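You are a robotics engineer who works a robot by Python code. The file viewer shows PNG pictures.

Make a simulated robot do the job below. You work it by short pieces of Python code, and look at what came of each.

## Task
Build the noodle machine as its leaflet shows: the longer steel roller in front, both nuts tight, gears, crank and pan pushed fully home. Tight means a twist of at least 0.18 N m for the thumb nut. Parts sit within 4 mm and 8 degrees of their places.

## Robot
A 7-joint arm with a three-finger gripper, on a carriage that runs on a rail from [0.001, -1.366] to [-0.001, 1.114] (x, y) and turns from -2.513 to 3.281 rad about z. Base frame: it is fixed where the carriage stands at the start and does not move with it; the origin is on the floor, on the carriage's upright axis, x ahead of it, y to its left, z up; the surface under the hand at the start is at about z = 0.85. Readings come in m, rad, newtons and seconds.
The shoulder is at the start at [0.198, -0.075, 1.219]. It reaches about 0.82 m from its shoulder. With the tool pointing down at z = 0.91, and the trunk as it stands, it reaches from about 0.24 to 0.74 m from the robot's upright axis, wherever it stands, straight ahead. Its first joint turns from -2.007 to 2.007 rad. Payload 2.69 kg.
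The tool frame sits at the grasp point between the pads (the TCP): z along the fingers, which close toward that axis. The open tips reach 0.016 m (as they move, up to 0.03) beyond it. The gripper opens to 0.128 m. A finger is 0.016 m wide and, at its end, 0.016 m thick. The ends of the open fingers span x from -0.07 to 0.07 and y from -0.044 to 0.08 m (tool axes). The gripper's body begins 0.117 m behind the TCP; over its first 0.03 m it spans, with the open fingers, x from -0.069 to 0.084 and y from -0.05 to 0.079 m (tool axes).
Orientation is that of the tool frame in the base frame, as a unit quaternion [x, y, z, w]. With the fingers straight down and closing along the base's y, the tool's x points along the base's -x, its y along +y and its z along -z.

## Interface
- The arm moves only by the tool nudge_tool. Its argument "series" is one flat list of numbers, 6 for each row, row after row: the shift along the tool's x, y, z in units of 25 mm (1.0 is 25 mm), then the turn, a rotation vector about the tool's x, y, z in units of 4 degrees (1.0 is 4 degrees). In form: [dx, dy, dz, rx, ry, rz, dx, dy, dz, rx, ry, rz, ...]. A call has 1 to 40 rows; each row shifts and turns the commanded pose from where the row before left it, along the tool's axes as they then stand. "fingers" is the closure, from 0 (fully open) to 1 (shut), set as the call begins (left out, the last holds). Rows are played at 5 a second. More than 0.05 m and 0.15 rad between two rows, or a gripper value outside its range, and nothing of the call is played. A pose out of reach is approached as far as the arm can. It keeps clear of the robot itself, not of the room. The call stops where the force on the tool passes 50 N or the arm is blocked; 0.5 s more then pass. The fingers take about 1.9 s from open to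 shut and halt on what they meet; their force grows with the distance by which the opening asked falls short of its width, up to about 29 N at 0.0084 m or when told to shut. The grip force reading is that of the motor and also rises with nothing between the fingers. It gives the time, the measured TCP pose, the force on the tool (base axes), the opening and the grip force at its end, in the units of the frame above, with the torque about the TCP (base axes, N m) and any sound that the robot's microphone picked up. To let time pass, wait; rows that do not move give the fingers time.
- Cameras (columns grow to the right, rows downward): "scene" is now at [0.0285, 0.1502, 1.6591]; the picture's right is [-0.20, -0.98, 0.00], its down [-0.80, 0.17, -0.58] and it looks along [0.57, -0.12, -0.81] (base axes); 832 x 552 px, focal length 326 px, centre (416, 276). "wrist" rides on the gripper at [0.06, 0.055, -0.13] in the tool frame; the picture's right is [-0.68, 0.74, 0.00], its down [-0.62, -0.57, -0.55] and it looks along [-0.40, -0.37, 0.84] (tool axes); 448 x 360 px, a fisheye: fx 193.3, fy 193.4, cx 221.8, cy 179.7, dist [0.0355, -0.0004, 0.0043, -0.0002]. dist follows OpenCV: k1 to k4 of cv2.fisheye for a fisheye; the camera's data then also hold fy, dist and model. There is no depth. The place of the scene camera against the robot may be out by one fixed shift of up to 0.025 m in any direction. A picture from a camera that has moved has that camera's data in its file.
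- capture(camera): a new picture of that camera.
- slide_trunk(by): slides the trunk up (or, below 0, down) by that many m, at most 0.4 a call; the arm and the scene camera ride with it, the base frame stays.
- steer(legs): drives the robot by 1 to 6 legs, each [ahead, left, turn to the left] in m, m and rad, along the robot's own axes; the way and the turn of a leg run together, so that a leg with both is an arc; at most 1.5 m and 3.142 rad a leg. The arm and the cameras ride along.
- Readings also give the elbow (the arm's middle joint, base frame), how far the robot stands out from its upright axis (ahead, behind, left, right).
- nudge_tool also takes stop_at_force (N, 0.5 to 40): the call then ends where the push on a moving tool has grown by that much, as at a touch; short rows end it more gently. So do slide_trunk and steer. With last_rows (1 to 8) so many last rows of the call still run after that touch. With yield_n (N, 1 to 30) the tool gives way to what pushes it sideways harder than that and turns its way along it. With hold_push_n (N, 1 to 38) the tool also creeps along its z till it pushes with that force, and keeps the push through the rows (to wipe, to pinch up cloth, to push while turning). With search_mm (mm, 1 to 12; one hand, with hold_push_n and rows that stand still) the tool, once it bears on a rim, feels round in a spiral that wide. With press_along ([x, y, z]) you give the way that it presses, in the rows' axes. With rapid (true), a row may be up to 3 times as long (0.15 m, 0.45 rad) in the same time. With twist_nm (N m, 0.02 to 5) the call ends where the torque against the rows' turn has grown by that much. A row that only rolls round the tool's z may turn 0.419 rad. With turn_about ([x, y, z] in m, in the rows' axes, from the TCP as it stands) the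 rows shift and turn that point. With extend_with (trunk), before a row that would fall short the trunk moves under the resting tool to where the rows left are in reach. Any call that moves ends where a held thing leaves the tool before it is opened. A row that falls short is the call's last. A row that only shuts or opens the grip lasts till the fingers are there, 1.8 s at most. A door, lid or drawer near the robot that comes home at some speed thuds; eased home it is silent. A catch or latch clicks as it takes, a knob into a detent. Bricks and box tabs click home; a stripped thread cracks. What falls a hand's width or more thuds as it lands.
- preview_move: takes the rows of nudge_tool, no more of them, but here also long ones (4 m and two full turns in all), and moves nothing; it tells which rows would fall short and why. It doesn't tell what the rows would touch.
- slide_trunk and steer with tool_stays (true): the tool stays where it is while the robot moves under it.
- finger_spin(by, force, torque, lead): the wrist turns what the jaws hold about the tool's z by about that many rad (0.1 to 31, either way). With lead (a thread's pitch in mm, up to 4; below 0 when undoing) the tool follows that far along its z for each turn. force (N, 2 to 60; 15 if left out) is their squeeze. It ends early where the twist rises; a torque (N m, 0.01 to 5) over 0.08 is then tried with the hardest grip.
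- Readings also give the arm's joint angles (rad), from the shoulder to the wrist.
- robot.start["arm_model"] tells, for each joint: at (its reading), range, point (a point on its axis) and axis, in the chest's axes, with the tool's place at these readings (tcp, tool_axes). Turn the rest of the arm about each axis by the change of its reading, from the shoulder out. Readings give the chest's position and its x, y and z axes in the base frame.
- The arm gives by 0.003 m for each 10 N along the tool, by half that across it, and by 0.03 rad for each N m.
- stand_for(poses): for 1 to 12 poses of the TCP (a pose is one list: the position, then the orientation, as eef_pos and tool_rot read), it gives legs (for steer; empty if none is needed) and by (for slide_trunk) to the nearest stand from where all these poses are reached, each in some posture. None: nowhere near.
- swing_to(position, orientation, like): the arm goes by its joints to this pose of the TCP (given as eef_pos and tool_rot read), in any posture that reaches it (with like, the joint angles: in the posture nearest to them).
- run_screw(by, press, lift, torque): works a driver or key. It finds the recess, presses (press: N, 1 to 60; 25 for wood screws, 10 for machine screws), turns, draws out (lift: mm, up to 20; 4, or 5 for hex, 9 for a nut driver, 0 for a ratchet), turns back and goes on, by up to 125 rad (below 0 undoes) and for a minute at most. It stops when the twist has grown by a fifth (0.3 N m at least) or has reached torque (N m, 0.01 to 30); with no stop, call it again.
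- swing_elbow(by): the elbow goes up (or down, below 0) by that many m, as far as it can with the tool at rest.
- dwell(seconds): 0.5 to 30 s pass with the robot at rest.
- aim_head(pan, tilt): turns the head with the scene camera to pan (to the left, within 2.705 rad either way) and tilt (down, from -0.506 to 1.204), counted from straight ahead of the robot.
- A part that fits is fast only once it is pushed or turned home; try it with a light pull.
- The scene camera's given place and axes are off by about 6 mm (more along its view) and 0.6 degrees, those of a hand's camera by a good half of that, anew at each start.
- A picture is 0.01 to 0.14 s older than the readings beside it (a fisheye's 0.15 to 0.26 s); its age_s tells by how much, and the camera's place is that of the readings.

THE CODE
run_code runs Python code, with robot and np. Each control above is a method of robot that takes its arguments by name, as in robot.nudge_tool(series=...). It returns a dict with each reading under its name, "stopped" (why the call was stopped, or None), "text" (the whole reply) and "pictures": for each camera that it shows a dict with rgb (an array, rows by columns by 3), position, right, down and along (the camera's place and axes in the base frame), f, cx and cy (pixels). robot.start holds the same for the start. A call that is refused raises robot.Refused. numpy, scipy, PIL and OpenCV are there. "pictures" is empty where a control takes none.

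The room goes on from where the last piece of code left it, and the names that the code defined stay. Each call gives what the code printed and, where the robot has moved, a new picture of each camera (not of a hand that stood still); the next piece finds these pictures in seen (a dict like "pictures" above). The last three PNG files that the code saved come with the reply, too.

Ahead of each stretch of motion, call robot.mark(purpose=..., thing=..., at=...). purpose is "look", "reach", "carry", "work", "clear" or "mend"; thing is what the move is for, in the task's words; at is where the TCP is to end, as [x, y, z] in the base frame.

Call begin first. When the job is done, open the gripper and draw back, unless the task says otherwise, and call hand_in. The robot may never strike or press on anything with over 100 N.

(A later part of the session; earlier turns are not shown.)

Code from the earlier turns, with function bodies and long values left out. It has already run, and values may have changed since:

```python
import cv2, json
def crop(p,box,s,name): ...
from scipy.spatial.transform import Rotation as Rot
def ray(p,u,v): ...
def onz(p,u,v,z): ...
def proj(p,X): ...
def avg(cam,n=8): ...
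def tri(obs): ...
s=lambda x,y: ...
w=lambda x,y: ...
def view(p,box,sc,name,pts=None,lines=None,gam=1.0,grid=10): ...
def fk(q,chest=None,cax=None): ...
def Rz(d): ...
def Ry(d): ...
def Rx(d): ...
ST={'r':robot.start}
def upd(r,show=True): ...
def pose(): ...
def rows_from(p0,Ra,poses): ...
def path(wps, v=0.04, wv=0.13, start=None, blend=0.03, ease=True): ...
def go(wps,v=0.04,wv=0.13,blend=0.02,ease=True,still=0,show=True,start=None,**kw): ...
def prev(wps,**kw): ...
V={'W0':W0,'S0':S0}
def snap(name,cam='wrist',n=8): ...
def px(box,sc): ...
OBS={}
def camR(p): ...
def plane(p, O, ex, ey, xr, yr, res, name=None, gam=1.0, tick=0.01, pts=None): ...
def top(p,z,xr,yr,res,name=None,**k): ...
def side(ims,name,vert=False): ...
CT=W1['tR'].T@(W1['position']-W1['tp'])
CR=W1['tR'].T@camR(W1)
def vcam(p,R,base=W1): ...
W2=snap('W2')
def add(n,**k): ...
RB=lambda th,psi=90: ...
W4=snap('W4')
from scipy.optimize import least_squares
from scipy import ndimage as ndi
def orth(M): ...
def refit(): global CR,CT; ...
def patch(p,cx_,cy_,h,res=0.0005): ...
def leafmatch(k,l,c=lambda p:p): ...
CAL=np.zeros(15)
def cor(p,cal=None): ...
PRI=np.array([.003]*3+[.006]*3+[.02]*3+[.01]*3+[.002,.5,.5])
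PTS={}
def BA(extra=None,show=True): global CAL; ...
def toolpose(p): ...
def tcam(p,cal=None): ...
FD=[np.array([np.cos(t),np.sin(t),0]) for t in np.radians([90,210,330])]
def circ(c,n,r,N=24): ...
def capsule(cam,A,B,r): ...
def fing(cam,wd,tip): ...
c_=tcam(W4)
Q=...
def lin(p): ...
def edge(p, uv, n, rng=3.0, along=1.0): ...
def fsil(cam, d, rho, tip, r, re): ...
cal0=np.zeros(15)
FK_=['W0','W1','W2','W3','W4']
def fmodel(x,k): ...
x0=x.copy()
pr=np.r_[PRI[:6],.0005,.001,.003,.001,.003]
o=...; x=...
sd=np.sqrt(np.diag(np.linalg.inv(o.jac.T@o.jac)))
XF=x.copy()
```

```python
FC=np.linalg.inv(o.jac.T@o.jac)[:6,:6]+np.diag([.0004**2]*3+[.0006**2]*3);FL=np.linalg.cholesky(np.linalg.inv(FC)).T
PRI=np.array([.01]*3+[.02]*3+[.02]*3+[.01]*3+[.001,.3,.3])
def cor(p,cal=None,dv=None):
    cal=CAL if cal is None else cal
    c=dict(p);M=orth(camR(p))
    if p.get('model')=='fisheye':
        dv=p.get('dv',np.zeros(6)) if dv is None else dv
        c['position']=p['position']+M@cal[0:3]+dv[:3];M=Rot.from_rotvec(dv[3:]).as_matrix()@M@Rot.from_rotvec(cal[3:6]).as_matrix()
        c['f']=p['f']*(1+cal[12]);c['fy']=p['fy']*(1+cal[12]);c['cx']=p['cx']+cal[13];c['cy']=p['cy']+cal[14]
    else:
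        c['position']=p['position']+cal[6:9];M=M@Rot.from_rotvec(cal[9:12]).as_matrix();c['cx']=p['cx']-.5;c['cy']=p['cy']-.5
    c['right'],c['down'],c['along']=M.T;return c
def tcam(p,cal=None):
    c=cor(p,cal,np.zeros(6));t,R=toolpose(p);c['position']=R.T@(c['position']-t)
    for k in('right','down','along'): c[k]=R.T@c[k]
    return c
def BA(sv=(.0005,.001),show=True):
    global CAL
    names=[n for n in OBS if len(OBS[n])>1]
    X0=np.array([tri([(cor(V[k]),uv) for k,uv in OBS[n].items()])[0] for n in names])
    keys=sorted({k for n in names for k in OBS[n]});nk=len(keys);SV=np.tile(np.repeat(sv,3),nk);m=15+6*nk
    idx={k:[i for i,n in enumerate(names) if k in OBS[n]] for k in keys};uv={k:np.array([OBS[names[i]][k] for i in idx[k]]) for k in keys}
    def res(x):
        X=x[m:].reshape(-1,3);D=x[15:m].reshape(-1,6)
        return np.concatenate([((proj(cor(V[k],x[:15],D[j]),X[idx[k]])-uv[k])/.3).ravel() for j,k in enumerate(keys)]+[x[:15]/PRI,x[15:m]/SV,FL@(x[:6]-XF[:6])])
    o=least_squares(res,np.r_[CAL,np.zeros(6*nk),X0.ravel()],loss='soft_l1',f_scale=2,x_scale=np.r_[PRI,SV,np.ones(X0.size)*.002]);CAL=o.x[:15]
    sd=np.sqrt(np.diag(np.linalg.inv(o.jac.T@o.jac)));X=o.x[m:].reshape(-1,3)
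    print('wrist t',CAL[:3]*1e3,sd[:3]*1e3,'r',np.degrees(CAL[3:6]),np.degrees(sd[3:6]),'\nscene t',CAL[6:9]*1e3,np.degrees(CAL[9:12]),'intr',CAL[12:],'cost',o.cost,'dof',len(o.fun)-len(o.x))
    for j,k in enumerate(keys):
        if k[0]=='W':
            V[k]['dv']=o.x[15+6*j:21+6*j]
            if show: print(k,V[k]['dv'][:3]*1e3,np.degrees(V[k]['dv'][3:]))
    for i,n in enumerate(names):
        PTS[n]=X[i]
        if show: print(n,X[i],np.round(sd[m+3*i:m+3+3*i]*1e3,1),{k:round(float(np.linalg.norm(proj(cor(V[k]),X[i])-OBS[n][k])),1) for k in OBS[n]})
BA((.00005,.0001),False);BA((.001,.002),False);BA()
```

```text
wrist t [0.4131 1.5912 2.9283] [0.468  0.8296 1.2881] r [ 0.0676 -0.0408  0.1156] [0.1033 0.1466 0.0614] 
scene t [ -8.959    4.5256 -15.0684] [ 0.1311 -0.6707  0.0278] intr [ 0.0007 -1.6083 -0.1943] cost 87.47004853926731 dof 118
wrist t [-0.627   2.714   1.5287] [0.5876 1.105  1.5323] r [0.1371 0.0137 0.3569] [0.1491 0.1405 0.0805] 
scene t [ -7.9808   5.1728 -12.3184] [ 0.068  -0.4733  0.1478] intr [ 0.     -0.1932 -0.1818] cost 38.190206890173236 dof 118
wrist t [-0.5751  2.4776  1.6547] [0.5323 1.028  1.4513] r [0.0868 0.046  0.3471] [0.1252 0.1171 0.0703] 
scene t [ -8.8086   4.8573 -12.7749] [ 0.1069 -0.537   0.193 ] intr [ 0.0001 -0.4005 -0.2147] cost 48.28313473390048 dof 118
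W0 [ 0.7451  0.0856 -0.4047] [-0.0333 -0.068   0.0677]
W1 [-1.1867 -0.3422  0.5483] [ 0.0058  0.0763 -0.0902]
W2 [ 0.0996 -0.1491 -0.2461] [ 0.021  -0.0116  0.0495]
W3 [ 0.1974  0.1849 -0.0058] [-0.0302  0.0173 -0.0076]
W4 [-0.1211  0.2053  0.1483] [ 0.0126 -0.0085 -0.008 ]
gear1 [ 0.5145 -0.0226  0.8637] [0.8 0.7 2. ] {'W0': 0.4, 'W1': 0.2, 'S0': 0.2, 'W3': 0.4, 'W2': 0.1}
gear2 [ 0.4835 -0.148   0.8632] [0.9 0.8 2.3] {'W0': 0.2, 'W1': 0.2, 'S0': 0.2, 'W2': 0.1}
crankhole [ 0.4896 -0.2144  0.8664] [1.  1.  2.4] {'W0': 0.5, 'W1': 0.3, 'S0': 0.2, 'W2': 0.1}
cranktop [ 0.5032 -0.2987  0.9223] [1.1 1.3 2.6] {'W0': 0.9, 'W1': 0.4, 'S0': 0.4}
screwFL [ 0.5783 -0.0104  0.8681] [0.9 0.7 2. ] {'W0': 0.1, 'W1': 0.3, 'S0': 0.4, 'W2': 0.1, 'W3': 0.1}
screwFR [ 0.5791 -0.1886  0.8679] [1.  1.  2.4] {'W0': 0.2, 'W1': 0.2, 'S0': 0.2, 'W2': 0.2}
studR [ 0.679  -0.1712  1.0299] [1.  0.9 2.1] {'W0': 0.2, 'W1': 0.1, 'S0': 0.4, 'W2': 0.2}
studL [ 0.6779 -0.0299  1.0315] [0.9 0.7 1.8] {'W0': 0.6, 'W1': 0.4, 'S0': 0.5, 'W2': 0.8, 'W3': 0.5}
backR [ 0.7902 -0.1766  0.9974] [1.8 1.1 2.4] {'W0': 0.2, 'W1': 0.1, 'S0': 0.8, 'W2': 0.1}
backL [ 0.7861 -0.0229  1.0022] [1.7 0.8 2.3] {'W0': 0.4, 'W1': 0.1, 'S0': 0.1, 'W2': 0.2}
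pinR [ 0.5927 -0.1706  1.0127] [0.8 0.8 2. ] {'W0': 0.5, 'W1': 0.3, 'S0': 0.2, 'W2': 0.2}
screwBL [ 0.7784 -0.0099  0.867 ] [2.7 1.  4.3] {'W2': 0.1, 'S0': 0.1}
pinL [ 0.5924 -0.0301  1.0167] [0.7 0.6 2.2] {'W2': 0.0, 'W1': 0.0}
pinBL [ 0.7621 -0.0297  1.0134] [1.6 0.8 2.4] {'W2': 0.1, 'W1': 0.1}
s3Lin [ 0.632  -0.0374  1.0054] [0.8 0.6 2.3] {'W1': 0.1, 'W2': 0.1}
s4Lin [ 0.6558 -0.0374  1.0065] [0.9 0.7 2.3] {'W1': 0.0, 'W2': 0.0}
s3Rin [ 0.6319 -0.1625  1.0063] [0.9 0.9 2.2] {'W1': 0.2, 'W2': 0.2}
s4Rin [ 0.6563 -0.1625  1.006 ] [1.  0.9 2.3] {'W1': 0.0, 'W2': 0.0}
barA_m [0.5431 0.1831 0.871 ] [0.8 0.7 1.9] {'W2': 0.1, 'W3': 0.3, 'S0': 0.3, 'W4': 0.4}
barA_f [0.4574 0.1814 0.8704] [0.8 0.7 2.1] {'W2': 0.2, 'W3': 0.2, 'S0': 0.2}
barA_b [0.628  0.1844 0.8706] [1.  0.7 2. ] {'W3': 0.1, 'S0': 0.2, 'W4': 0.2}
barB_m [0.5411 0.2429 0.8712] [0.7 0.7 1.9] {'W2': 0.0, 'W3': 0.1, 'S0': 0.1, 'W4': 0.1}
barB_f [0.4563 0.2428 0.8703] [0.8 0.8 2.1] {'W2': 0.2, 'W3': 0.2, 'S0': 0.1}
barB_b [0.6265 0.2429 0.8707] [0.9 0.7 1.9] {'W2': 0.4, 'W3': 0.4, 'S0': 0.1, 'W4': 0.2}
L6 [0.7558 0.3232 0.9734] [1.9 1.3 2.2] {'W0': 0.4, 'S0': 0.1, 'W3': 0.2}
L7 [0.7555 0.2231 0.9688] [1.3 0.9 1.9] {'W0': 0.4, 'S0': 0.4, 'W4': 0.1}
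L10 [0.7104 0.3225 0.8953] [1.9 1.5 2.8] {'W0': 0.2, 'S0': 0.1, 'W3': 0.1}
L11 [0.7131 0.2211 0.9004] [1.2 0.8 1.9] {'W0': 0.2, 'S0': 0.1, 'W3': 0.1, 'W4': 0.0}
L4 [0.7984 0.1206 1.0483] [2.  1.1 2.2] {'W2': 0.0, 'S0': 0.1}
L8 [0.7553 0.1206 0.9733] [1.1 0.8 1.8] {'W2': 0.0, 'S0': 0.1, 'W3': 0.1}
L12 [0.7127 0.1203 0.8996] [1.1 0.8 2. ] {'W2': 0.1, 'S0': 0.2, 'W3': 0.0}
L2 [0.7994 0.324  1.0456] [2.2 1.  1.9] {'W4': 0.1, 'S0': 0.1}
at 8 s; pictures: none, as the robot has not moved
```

```python
for k,(q,ch) in Q.items(): V[k]['q']=q;V[k]['ch']=ch;V[k]['cax']=np.eye(3)
def fkw(q,ch,cax):
    pts,R=fk(q);A=orth(np.array(cax).T);return pts@A.T+np.array(ch),A@orth(R)
def rd(p):
    pts,R=fkw(p['q'],p['ch'],p['cax']);return (pts[-1]+p['tp'])/2,orth(R+p['tR'])
LOG=[(*rd(V[k]),V[k]['position'],camR(V[k])) for k in Q]
CTf,CRf=CT.copy(),CR.copy()
TC=tcam(W4)   # true camera in the tool frame
TCp,TCR=TC['position'].copy(),camR(TC)
refit()
def fuse(p):
    t,R=rd(p);t2,R2=toolpose(p);return (2*t+t2)/3,orth(2*R+R2)
def wcam(p,t=None,R=None):
    if t is None: t,R=p.get('fix') or fuse(p)
    c=dict(p);c['position']=t+R@TCp;c['right'],c['down'],c['along']=(R@TCR).T;c['cx']=TC['cx'];c['cy']=TC['cy'];return c
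def tcam(p): return wcam(p,np.zeros(3),np.eye(3))
def tag(p):
    r=ST['r'];p['tp']=np.array(r['eef_pos']);p['tR']=Rot.from_quat(r['tool_rot']).as_matrix();p['q']=r['joint angles'];p['ch']=r['chest position'];p['cax']=r['chest axes'];p['w']=r['gripper_width'];return p
def pose():
    if ST.get('pr') is not ST['r']:
        p=tag(robot.capture(camera='wrist')['pictures']['wrist']);LOG.append((*rd(p),p['position'],camR(p)));refit();ST['pose']=fuse(p);ST['pr']=ST['r']
    return ST['pose'][0].copy(),ST['pose'][1].copy()
def snap(name,cam='wrist',n=8):
    p=tag(avg(cam,n));V[name]=p;lin(p);return p
def fitedges(model,x0,prior,cams,rngs=(3,2,1.5,1.5),minS=.015,show=True,names=None):
    # model(x,cam,key)-> list of polylines(3D) ; fits normal distance to picture edges
    x=np.array(x0,float);x0=x.copy();prior=np.array(prior,float)
    def samp(x,k):
        P=[];T=[]
        for L in model(x,cams[k],k):
            L=np.asarray(L,float)
            if len(L)==2: L=np.linspace(L[0],L[1],5)
            P.append((L[1:]+L[:-1])/2);T.append(L[1:]-L[:-1])
        return np.concatenate(P),np.concatenate(T)
    for rg in rngs:
        M={}
        for k,cam in cams.items():
            P,T=samp(x,k);uv=proj(cam,P);t=proj(cam,P+T*.01)-uv;t/=np.linalg.norm(t,axis=1)[:,None];nn=np.c_[-t[:,1],t[:,0]]
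            e=np.array([edge(cam,u,n_,rg) for u,n_ in zip(uv,nn)]);M[k]=(uv+nn*e[:,:1],nn,np.clip(e[:,1]/minS-.5,0,1))
        def res(x): return np.concatenate([((proj(cams[k],samp(x,k)[0])-M[k][0])*M[k][1]).sum(1)*M[k][2]/.4 for k in cams]+[(x-x0)/prior])
        o=least_squares(res,x,loss='soft_l1',f_scale=1,x_scale=prior);x=o.x
    sd=np.sqrt(np.diag(np.linalg.inv(o.jac.T@o.jac)))
    if show: print(' '.join('%s=%.1f(%.1f)'%(n,v*1e3,s_*1e3) for n,v,s_ in zip(names or range(99),x,sd)),'med',round(np.median(np.abs(o.fun))*.4,2))
    return x
def frame_model(x,cam,k):
    xs,yc,zt,yaw,hi,ho,s1,s2_,s3,s4,wr,wc,xf=x
    L=[]
    for sg in(1,-1):
        seg=[(xf,s4-wc/2),(s4+wc/2,s3-wc/2),(s3+wc/2,s2_-wr/2),(s2_+wr/2,s1-wr/2),(s1+wr/2,s1+.016)]
        if k=='W2' and sg<0: seg=seg[:2]
        for j,(a_,b_) in enumerate(seg):
            for h in(hi,ho):
                e_=b_-.002 if j!=2 else -.005
                L.append([(a_+.002,sg*h,0),(e_,sg*h,0)])
            for xx in([a_] if j==4 else [a_,b_]): L.append([(xx,sg*(hi+.003),0),(xx,sg*(ho-.003),0)])
    return [np.array(l)@Rz(np.degrees(yaw)).T+[xs,yc,zt] for l in L]
FN='xs yc zt yaw hi ho s1 s2 s3 s4 wr wc xf'.split()
cams={k:wcam(V[k]) for k in('W1','W2')}
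XFr=fitedges(frame_model,[.678,-.1002,1.006,0,.0625,.0775,.068,.027,-.029,-.053,.012,.013,-.093],[.00001,.003,.005,.02]+[.003]*9,cams,names=FN)
view(cams['W1'],(160,55,300,200),7,'a.png',lines=frame_model(XFr,None,'W1'),gam=.65)
def cylsil(cam,A,B,r):
    A=np.array(A);B=np.array(B);d=(B-A)/np.linalg.norm(B-A);v=cam['position']-A;v-=d*(v@d);D=np.linalg.norm(v);v/=D;n=np.cross(d,v);s_=r/D;c_=np.sqrt(1-s_*s_)
    return [[A+r*(sg*c_*n+s_*v),B+r*(sg*c_*n+s_*v)] for sg in(1,-1)]
def arc(cam,Cc,d,r,half=70,N=8):
    v=cam['position']-Cc;v-=d*(v@d);v/=np.linalg.norm(v);n=np.cross(d,v);t=np.radians(np.linspace(-half,half,N+1))[:,None];return Cc+r*(np.cos(t)*v+np.sin(t)*n)
def roller_model(x,cam,k):
    Cc=x[:3];yaw,R_,hl,rs=x[3:7];d=np.array([-np.sin(yaw),np.cos(yaw),0])
    return cylsil(cam,Cc-d*(hl-.005),Cc,R_)+cylsil(cam,Cc,Cc+d*(hl-.005),R_)+[arc(cam,Cc+sg*hl*d,d,R_) for sg in(1,-1)]+cylsil(cam,Cc-d*(hl+.004),Cc-d*(hl+.016),rs)
cams={k:wcam(V[k]) for k in('W3','W4')}
RN='x y z yaw R hl rs'.split()
XL=fitedges(roller_model,[.459,.389,.881,0,.02,.061,.005],[.005]*3+[.05,.002,.003,.002],cams,names=RN)
XS=fitedges(roller_model,[.535,.357,XL[2],0,*XL[4:]],[.005,.005,.003,.05,.0001,.0001,.0001],{'W4':cams['W4']},names=RN)
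view(cams['W4'],(120,0,350,180),6,'b.png',lines=roller_model(XL,cams['W4'],0)+roller_model(XS,cams['W4'],0),gam=.8)
view(cams['W3'],(280,0,430,130),8,'c.png',lines=roller_model(XL,cams['W3'],0),gam=.8)
```

```text
xs=678.0(0.0) yc=-100.0(0.1) zt=1006.8(0.3) yaw=4.0(0.7) hi=62.7(0.1) ho=77.0(0.1) s1=67.8(0.3) s2=26.7(0.2) s3=-27.8(0.1) s4=-52.3(0.1) wr=13.1(0.3) wc=14.0(0.2) xf=-93.5(0.1) med 0.16
x=460.0(0.2) y=388.2(0.3) z=881.5(0.5) yaw=-4.1(2.7) R=19.7(0.2) hl=59.9(0.2) rs=1.4(0.1) med 0.43
x=534.1(0.2) y=358.8(0.1) z=880.9(0.5) yaw=7.9(2.6) R=19.7(0.1) hl=59.9(0.1) rs=1.4(0.1) med 0.15
at 8 s; pictures: a.png, b.png, c.png
```

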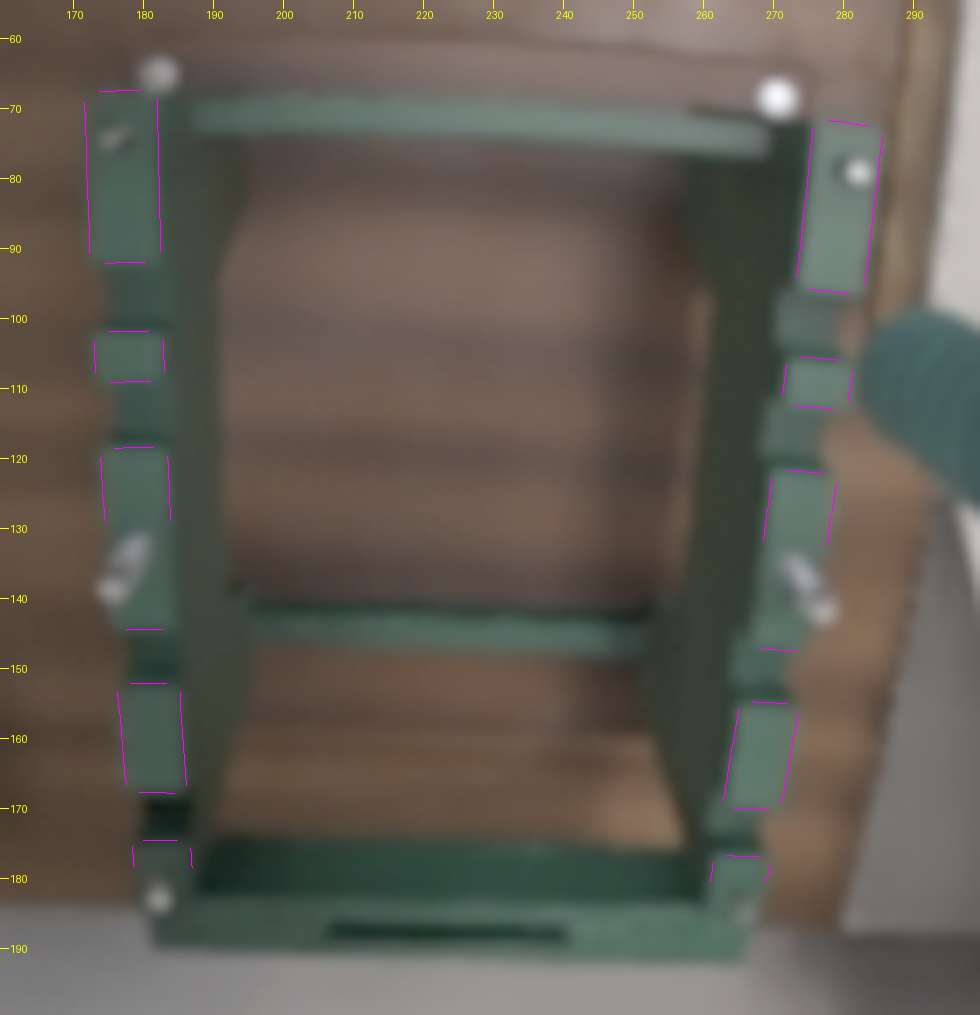

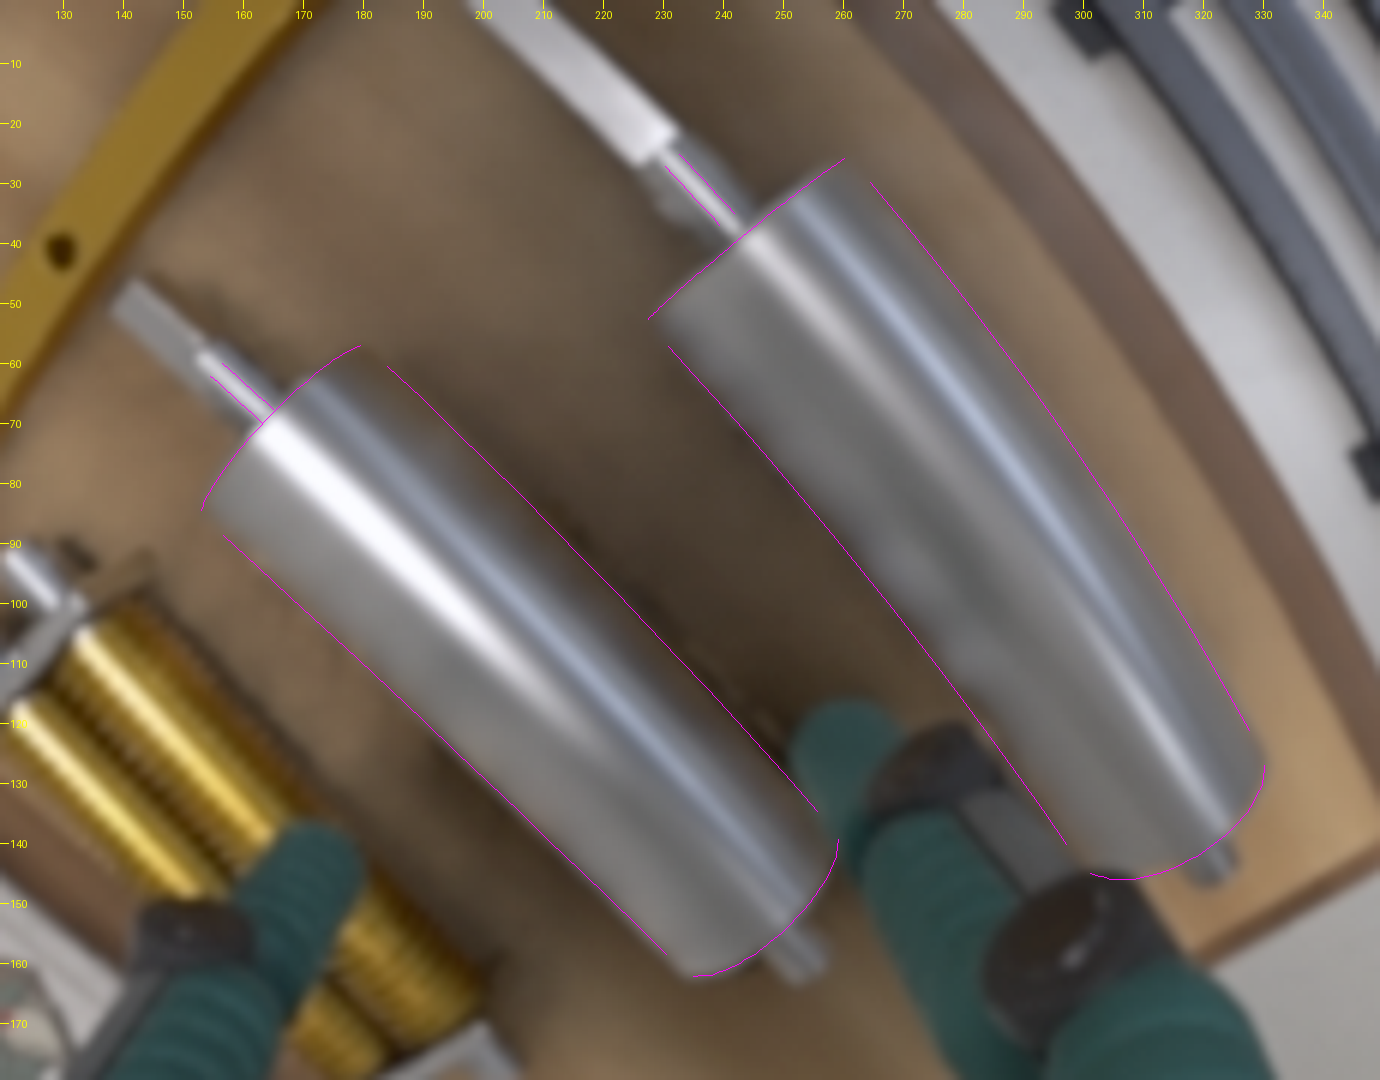

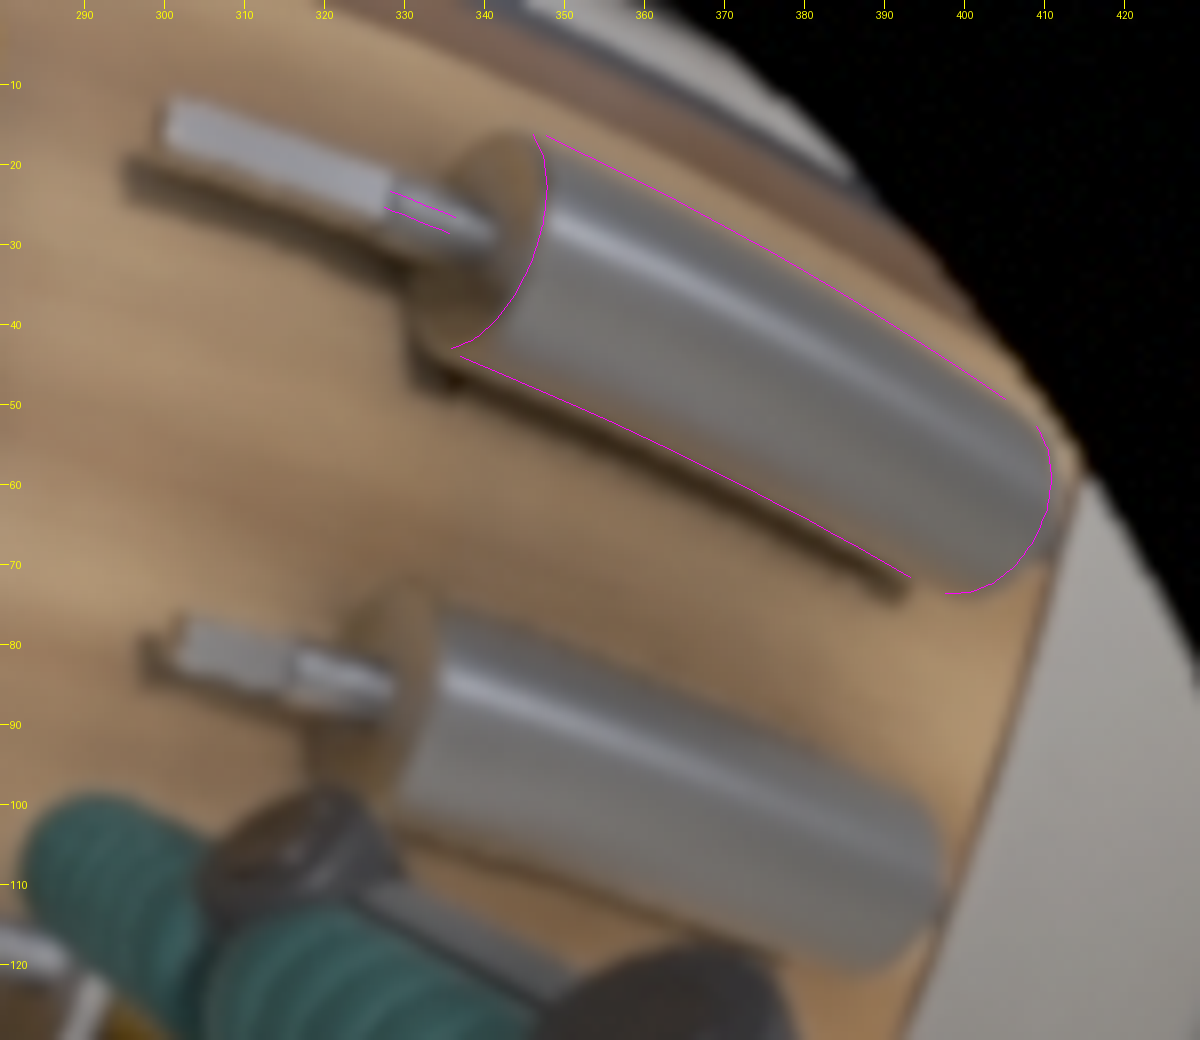

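```python
Rg=Rz(0.3)@RB(10); C=XS[:3].copy()
g=C-Rg@np.array([0,0.010,0.019])
robot.mark(purpose='reach',thing='shorter steel roller',at=list(g))
go([(g-Rg[:,2]*0.038,Rg),(g,Rg)],v=0.015,blend=0.008,fingers=0.465)
W5=snap('W5');c_=wcam(W5)
view(c_,(80,20,380,260),4,'a.png',lines=roller_model(XS,c_,0),gam=.8)
```

```text
t 9.7 pos [0.5408, 0.3588, 0.9005] F [0.2, -0.9, -0.2] T [0.01, -0.02, 0.0] w 0.0689 ff 0.1 stopped: None
  q [-0.016, -0.901, 1.114, 1.333, -0.433, 0.696, -0.635] chest [0.0005, -0.0007, 1.2383]
  >> joints allow a turn about the tool's z of: [3.84, -2.269]
  err mm [ 0.4901  0.011  -0.2881] deg [ 0.008  -0.2593 -0.0467]
at 10 s; pictures: scene, wrist, a.png
```

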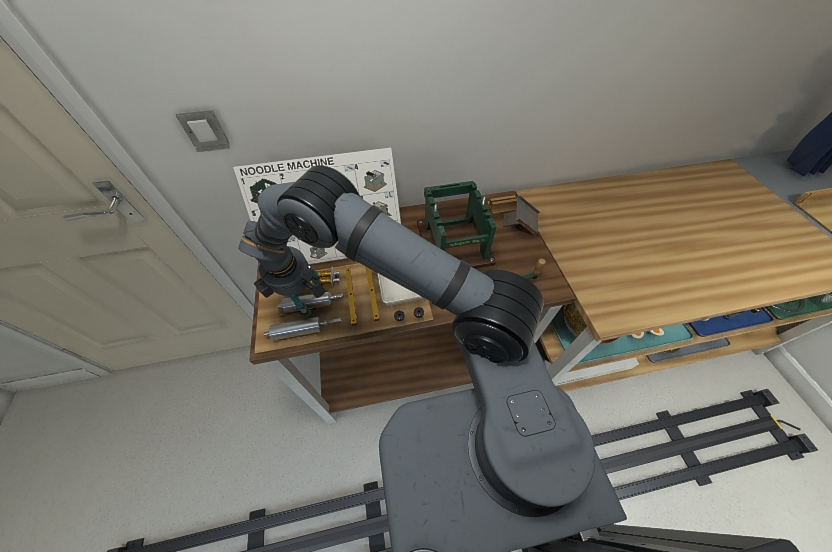

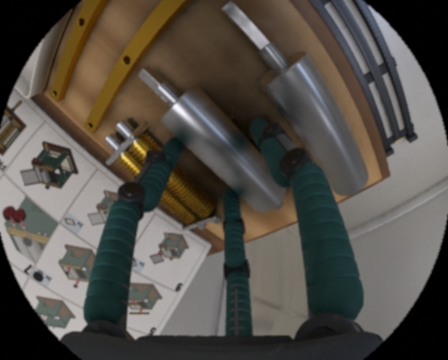

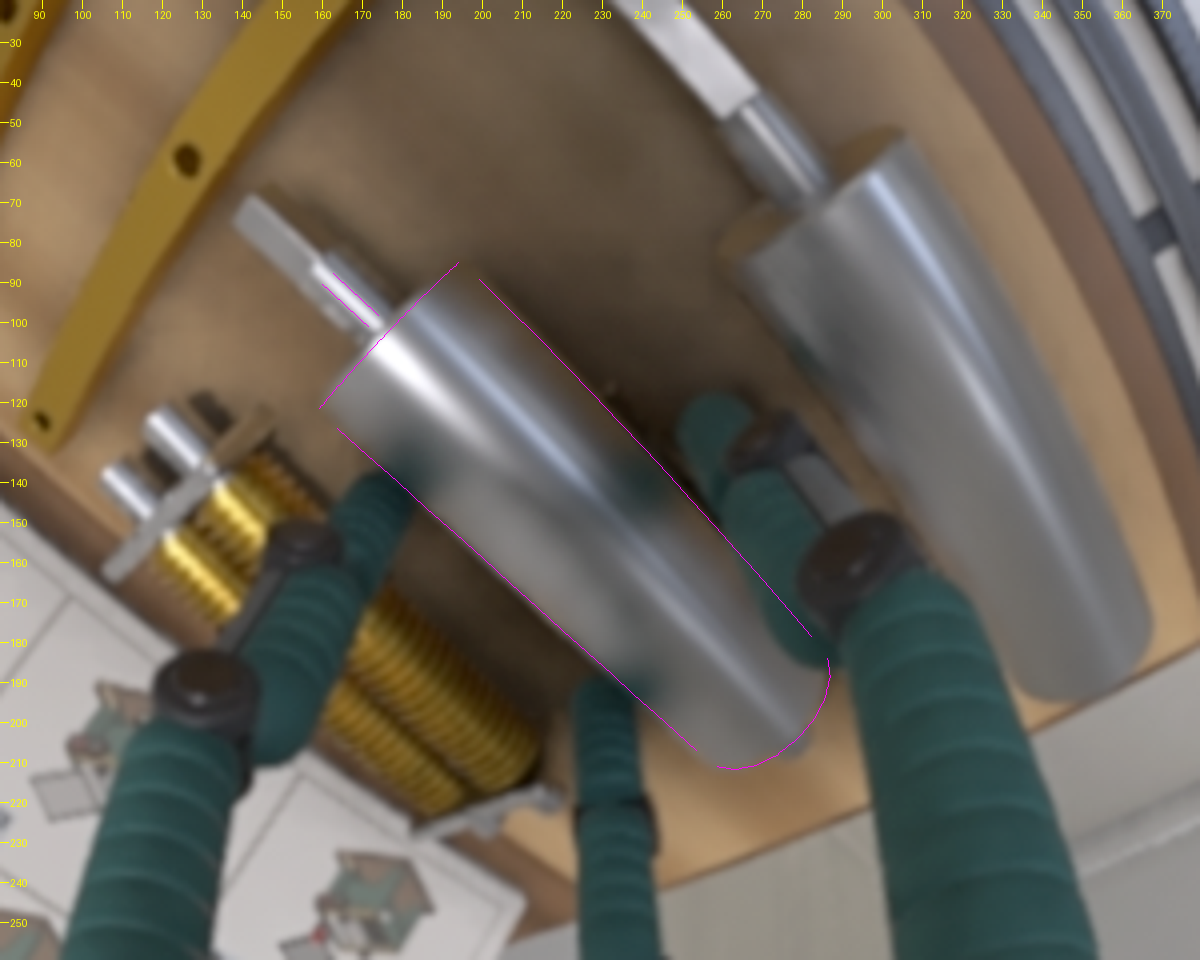

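```python
def grip(f,n=1,**k): return upd(robot.nudge_tool(series=[0.]*6*n,fingers=f,**k))
r=grip(0.66)
assert 0.05<r['gripper_width']<0.064
W6=snap('W6')
Rp=Rz(0.2)@RB(10); T1=np.array([0.7458,-0.0997,1.0005]); off=np.array([0,0.0093,0.019])
e=T1-Rp@off
robot.mark(purpose='carry',thing='shorter steel roller',at=list(e))
p,R=pose()
go([(p+[0,0,0.07],Rg),((0.60,0.12,1.10),Rp),((0.70,-0.07,1.10),Rp),(e+[0,0,0.07],Rp),(e+[0,0,0.034],Rp)],v=0.035)
W7=snap('W7');S7=snap('S7','scene');c_=wcam(W7)
view(c_,(80,20,380,260),4,'a.png',lines=frame_model(XFr,c_,0),gam=.7)
```

```text
t 10.4 pos [0.5413, 0.3591, 0.9009] F [1.1, -0.1, -0.1] T [0.04, -0.07, -0.03] w 0.058 ff 26.2 stopped: None
  q [-0.016, -0.901, 1.114, 1.333, -0.435, 0.693, -0.63] chest [0.0005, -0.0008, 1.2384]
  >> mean force: [0.52, 0.07, 0.15]
  >> joints allow a turn about the tool's z of: [3.84, -2.269]
t 15.7 pos [0.749, -0.0997, 1.0552] F [-0.1, 0.0, -5.4] T [0.02, -0.03, 0.02] w 0.0579 ff 28.8 stopped: None
  q [0.377, -0.291, 1.021, 0.81, -0.361, 1.344, -2.044] chest [0.0008, -0.0009, 1.2379]
  >> joints allow a turn about the tool's z of: [5.236, -0.873]
  err mm [-1.7711 -0.7559  0.7828] deg [ 0.0439  0.2251 -0.0066]
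at 16 s; pictures: scene, wrist, a.png
```

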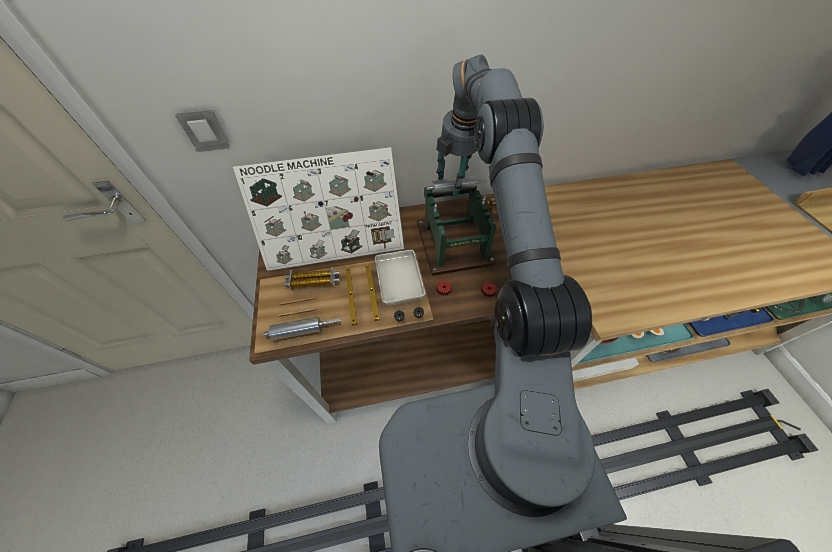

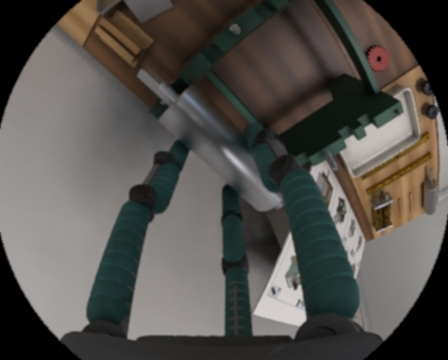

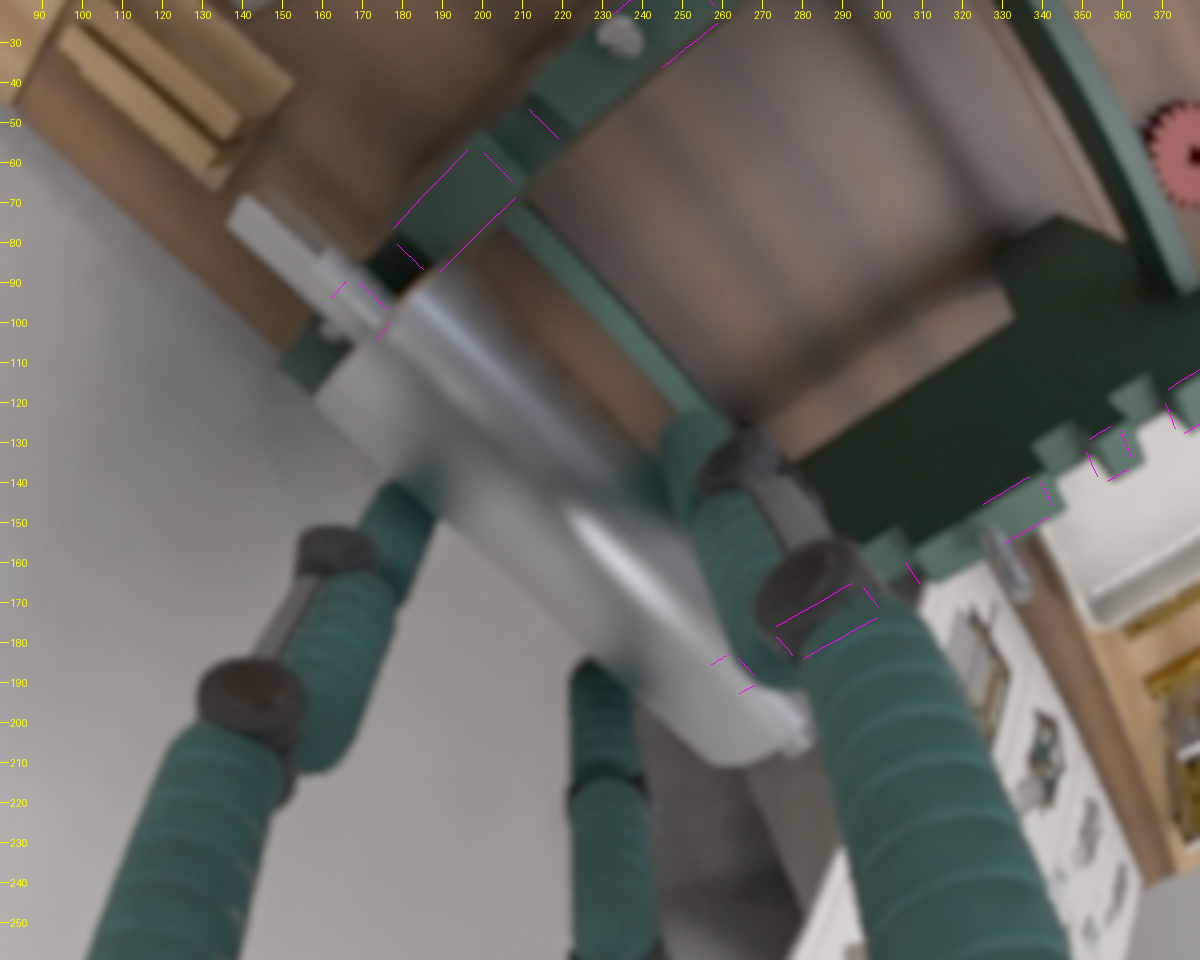

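```python
_edge=edge
def edge(p,uv,n,rng=3.,along=1.0):
    u,v=int(round(uv[0])),int(round(uv[1]));H,W_=p['rgb'].shape[:2]
    if not(2<u<W_-3 and 2<v<H-3): return 0.,0.
    if W_==448 and np.hypot(u-222,v-180)>224: return 0.,0.
    if 'mask' in p and p['mask'][v,u]: return 0.,0.
    return _edge(p,uv,n,rng,along)
def mask(*polys):
    m=np.zeros((360,448),np.uint8)
    for q in polys: cv2.fillPoly(m,[np.array(q,np.int32)],1)
    return m
MF58=[[(180,135),(148,150),(125,185),(85,360),(140,360),(170,215),(195,145)],[(218,180),(218,360),(256,360),(245,180)],[(250,118),(240,135),(255,190),(275,200),(300,360),(380,360),(335,190),(300,152),(275,122)]]
c7=wcam(W7);c7['mask']=mask(*MF58,[(130,75),(143,60),(175,88),(195,80),(295,190),(265,220),(150,120),(160,103)])
def shift_model(model,X): return lambda x,cam,k:[np.asarray(l)+x[:3] for l in model(X,cam,k)]
d7=fitedges(shift_model(frame_model,XFr),[-.0015,0,0],[.003,.003,.001],{'W7':c7},names='xyz',minS=.01)
def roller_t(x,cam,k):
    Cc=x[:3];d=np.array([-1,x[3],x[4]]);d/=np.linalg.norm(d);R_,hl=x[5:7]
    return cylsil(cam,Cc-d*(hl-.005),Cc,R_)+cylsil(cam,Cc,Cc+d*(hl-.005),R_)+[arc(cam,Cc+sg*hl*d,d,R_) for sg in(1,-1)]
for k in('W6','W7'):
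    t7=tcam(V[k]);t7['mask']=mask(MF58[2])
    xr=fitedges(roller_t,[0,.0093,.019,0,0,.02,.06],[.002,.001,.002,.02,.03,.0002,.0003],{k:t7},names='x y z ay az R hl'.split(),minS=.008)
view(t7,(110,40,310,230),5,'a.png',lines=roller_t(xr,t7,0),gam=.8)
view(c7,(130,0,410,200),4.5,'b.png',lines=shift_model(frame_model,XFr)(d7,c7,0),gam=.6)
p,R=pose();print('roller centre',p+R@xr[:3],'axis',R@[-1,xr[3],xr[4]],'target',T1+d7)
```

```text
x=-3.4(0.1) y=-0.8(0.1) z=2.6(0.2) med 0.0
x=1.1(0.3) y=10.4(0.3) z=19.7(1.0) ay=3.1(6.4) az=-11.2(14.5) R=20.0(0.2) hl=60.1(0.3) med 0.14
x=1.7(0.3) y=10.5(0.3) z=19.2(1.0) ay=4.0(7.0) az=-12.6(15.0) R=19.9(0.2) hl=60.2(0.3) med 0.09
roller centre [ 0.7428 -0.1021  1.0349] axis [-0.0094  1.      0.0125] target [ 0.7424 -0.1005  1.0031]
at 16 s; pictures: a.png, b.png
```

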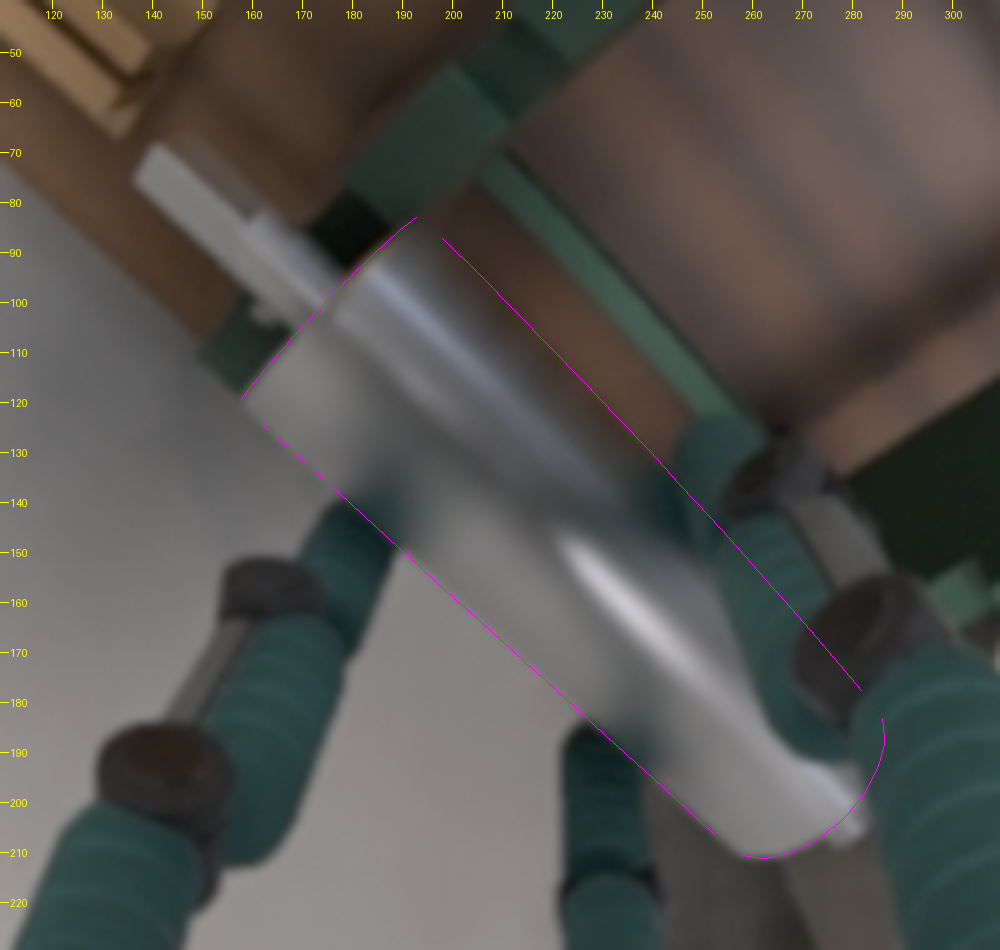

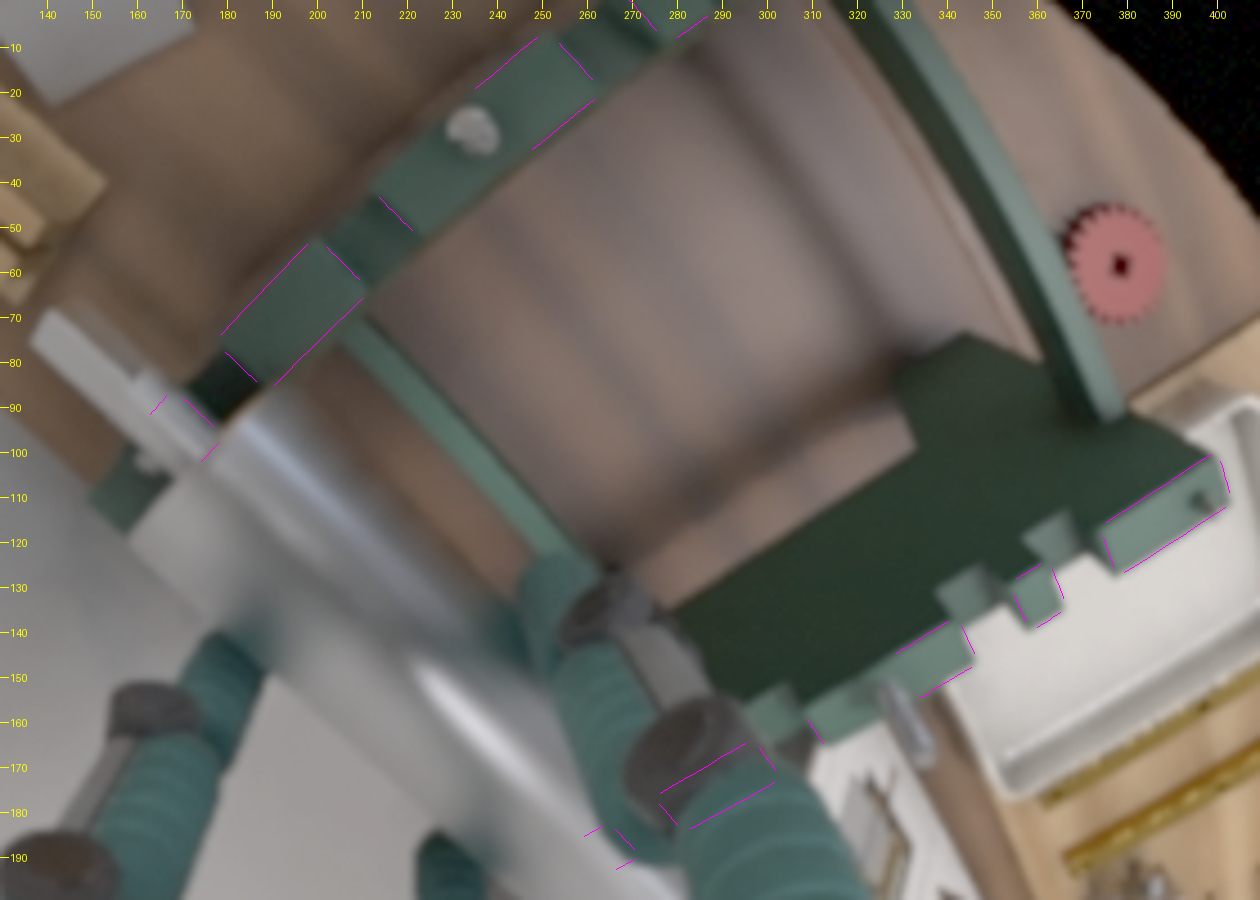

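```python
p,R=pose()
go([(p+[-.0008,.0013,-.008],R),(p+[-.0008,.0013,-.037],R)],v=0.004,blend=.002,ease=False,stop_at_force=3)
print('moved',(pose()[0]-p)*1e3)
W8=snap('W8');c8=wcam(W8);c8['mask']=c7['mask']
d8=fitedges(shift_model(frame_model,XFr),[-.002,0,.001],[.003,.003,.002],{'W8':c8},names='xyz',minS=.01)
p,R=pose();print('roller centre',p+R@xr[:3],'target',T1+d8)
view(c8,(110,0,410,230),4.5,'a.png',lines=shift_model(frame_model,XFr)(d8,c8,0),gam=.6)
```

```text
t 18.1 pos [0.7501, -0.0977, 1.0268] F [0.4, 0.3, -6.1] T [0.06, -0.03, -0.04] w 0.0579 ff 28.7 stopped: stopped in row 10: the force on the tool changed by as much as was asked; the commanded pose now lies on the row's line, as far along as the tool got
  q [0.393, -0.316, 1.059, 0.853, -0.328, 1.244, -2.002] chest [0.0008, -0.0003, 1.2376]
  >> joints allow a turn about the tool's z of: [5.236, -0.873]
  >> stopped in row 10: the force on the tool changed by as much as was asked; the commanded pose now lies on the row's line, as far along as the tool got
  err mm [1.5694 0.7205 7.8397] deg [0.0037 0.0186 0.0651]
moved [  0.7694   2.0205 -29.1603]
x=-2.0(0.1) y=-0.7(0.1) z=1.6(0.1) med 0.0
roller centre [ 0.7436 -0.1001  1.0057] target [ 0.7438 -0.1004  1.0021]
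at 18 s; pictures: scene, wrist, a.png
```

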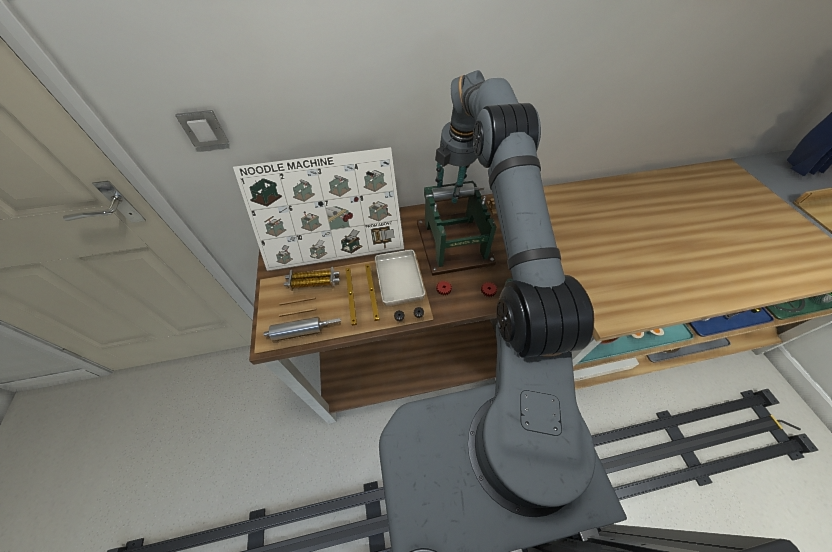

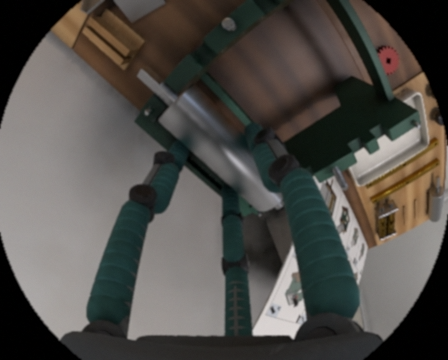

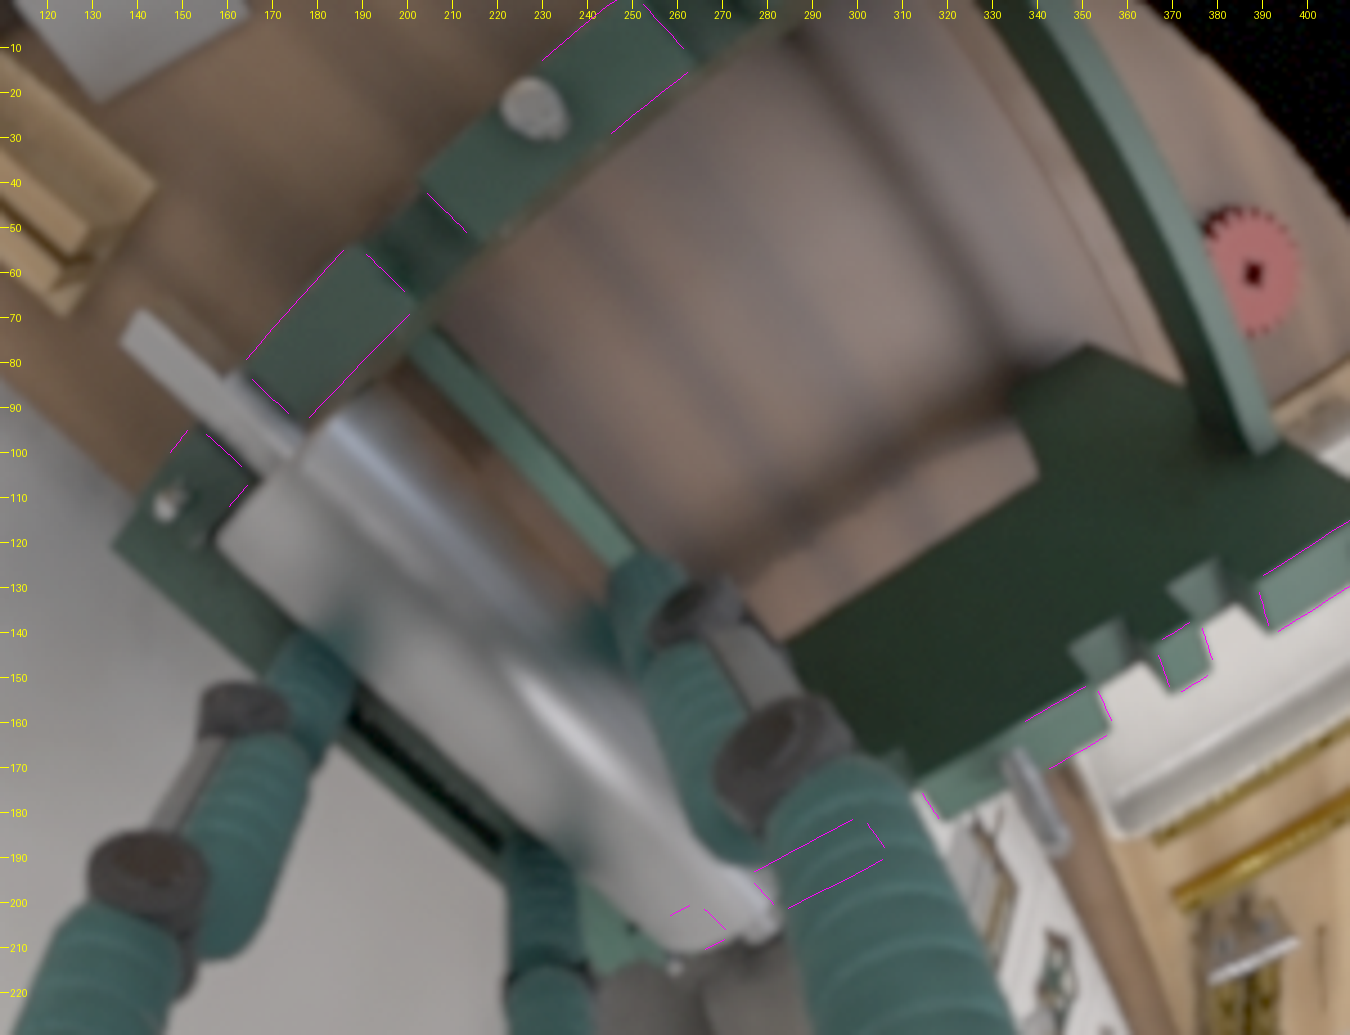

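```python
def polar(cam,Cc,r,ex=(1,0,0),ey=(0,1,0),N=720):
    t=np.arange(N)*2*np.pi/N;G=np.array(Cc)+r*(np.cos(t)[:,None]*np.array(ex)+np.sin(t)[:,None]*np.array(ey));uv=proj(cam,G)
    return t,np.stack([ndi.map_coordinates(lin(cam)[...,c],[uv[:,1],uv[:,0]],order=3,mode='nearest') for c in range(3)],-1)
ims=[]
for k,gn in(('W1','gear1'),('W2','gear1'),('W7','gear1'),('W1','gear2'),('W2','gear2')):
    cam=wcam(V[k]);Cc=onz(cam,*(OBS[gn].get(k) or px((130,0),4.5)(1121,265)),0.863)
    t,v=polar(cam,Cc,0.021);f=np.fft.rfft(v[:,0]);n=12+np.argmax(np.abs(f[12:30]));ph=-np.degrees(np.angle(f[n]))/n
    t,v=polar(cam,Cc,0.0052);f4=np.fft.rfft(-v[:,0])[4]
    print(k,gn,Cc,'teeth',n,'tooth at',round(ph,1),'hole corner at',round(-np.degrees(np.angle(f4))/4,1))
    ims.append(top(cam,0.863,(Cc[0]-.028,Cc[0]+.028),(Cc[1]-.028,Cc[1]+.028),.00018,gam=.7))
side(ims,'a.png')
```

```text
W1 gear1 [ 0.5153 -0.0233  0.863 ] teeth 20 tooth at -1.3 hole corner at 3.5
W2 gear1 [ 0.5143 -0.0227  0.863 ] teeth 20 tooth at -2.2 hole corner at 6.7
W7 gear1 [ 0.5096 -0.0221  0.863 ] teeth 20 tooth at -1.6 hole corner at 5.7
W1 gear2 [ 0.4846 -0.1489  0.863 ] teeth 20 tooth at 4.0 hole corner at -2.4
W2 gear2 [ 0.4833 -0.1483  0.863 ] teeth 20 tooth at 3.3 hole corner at -6.4
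at 18 s; pictures: a.png
```

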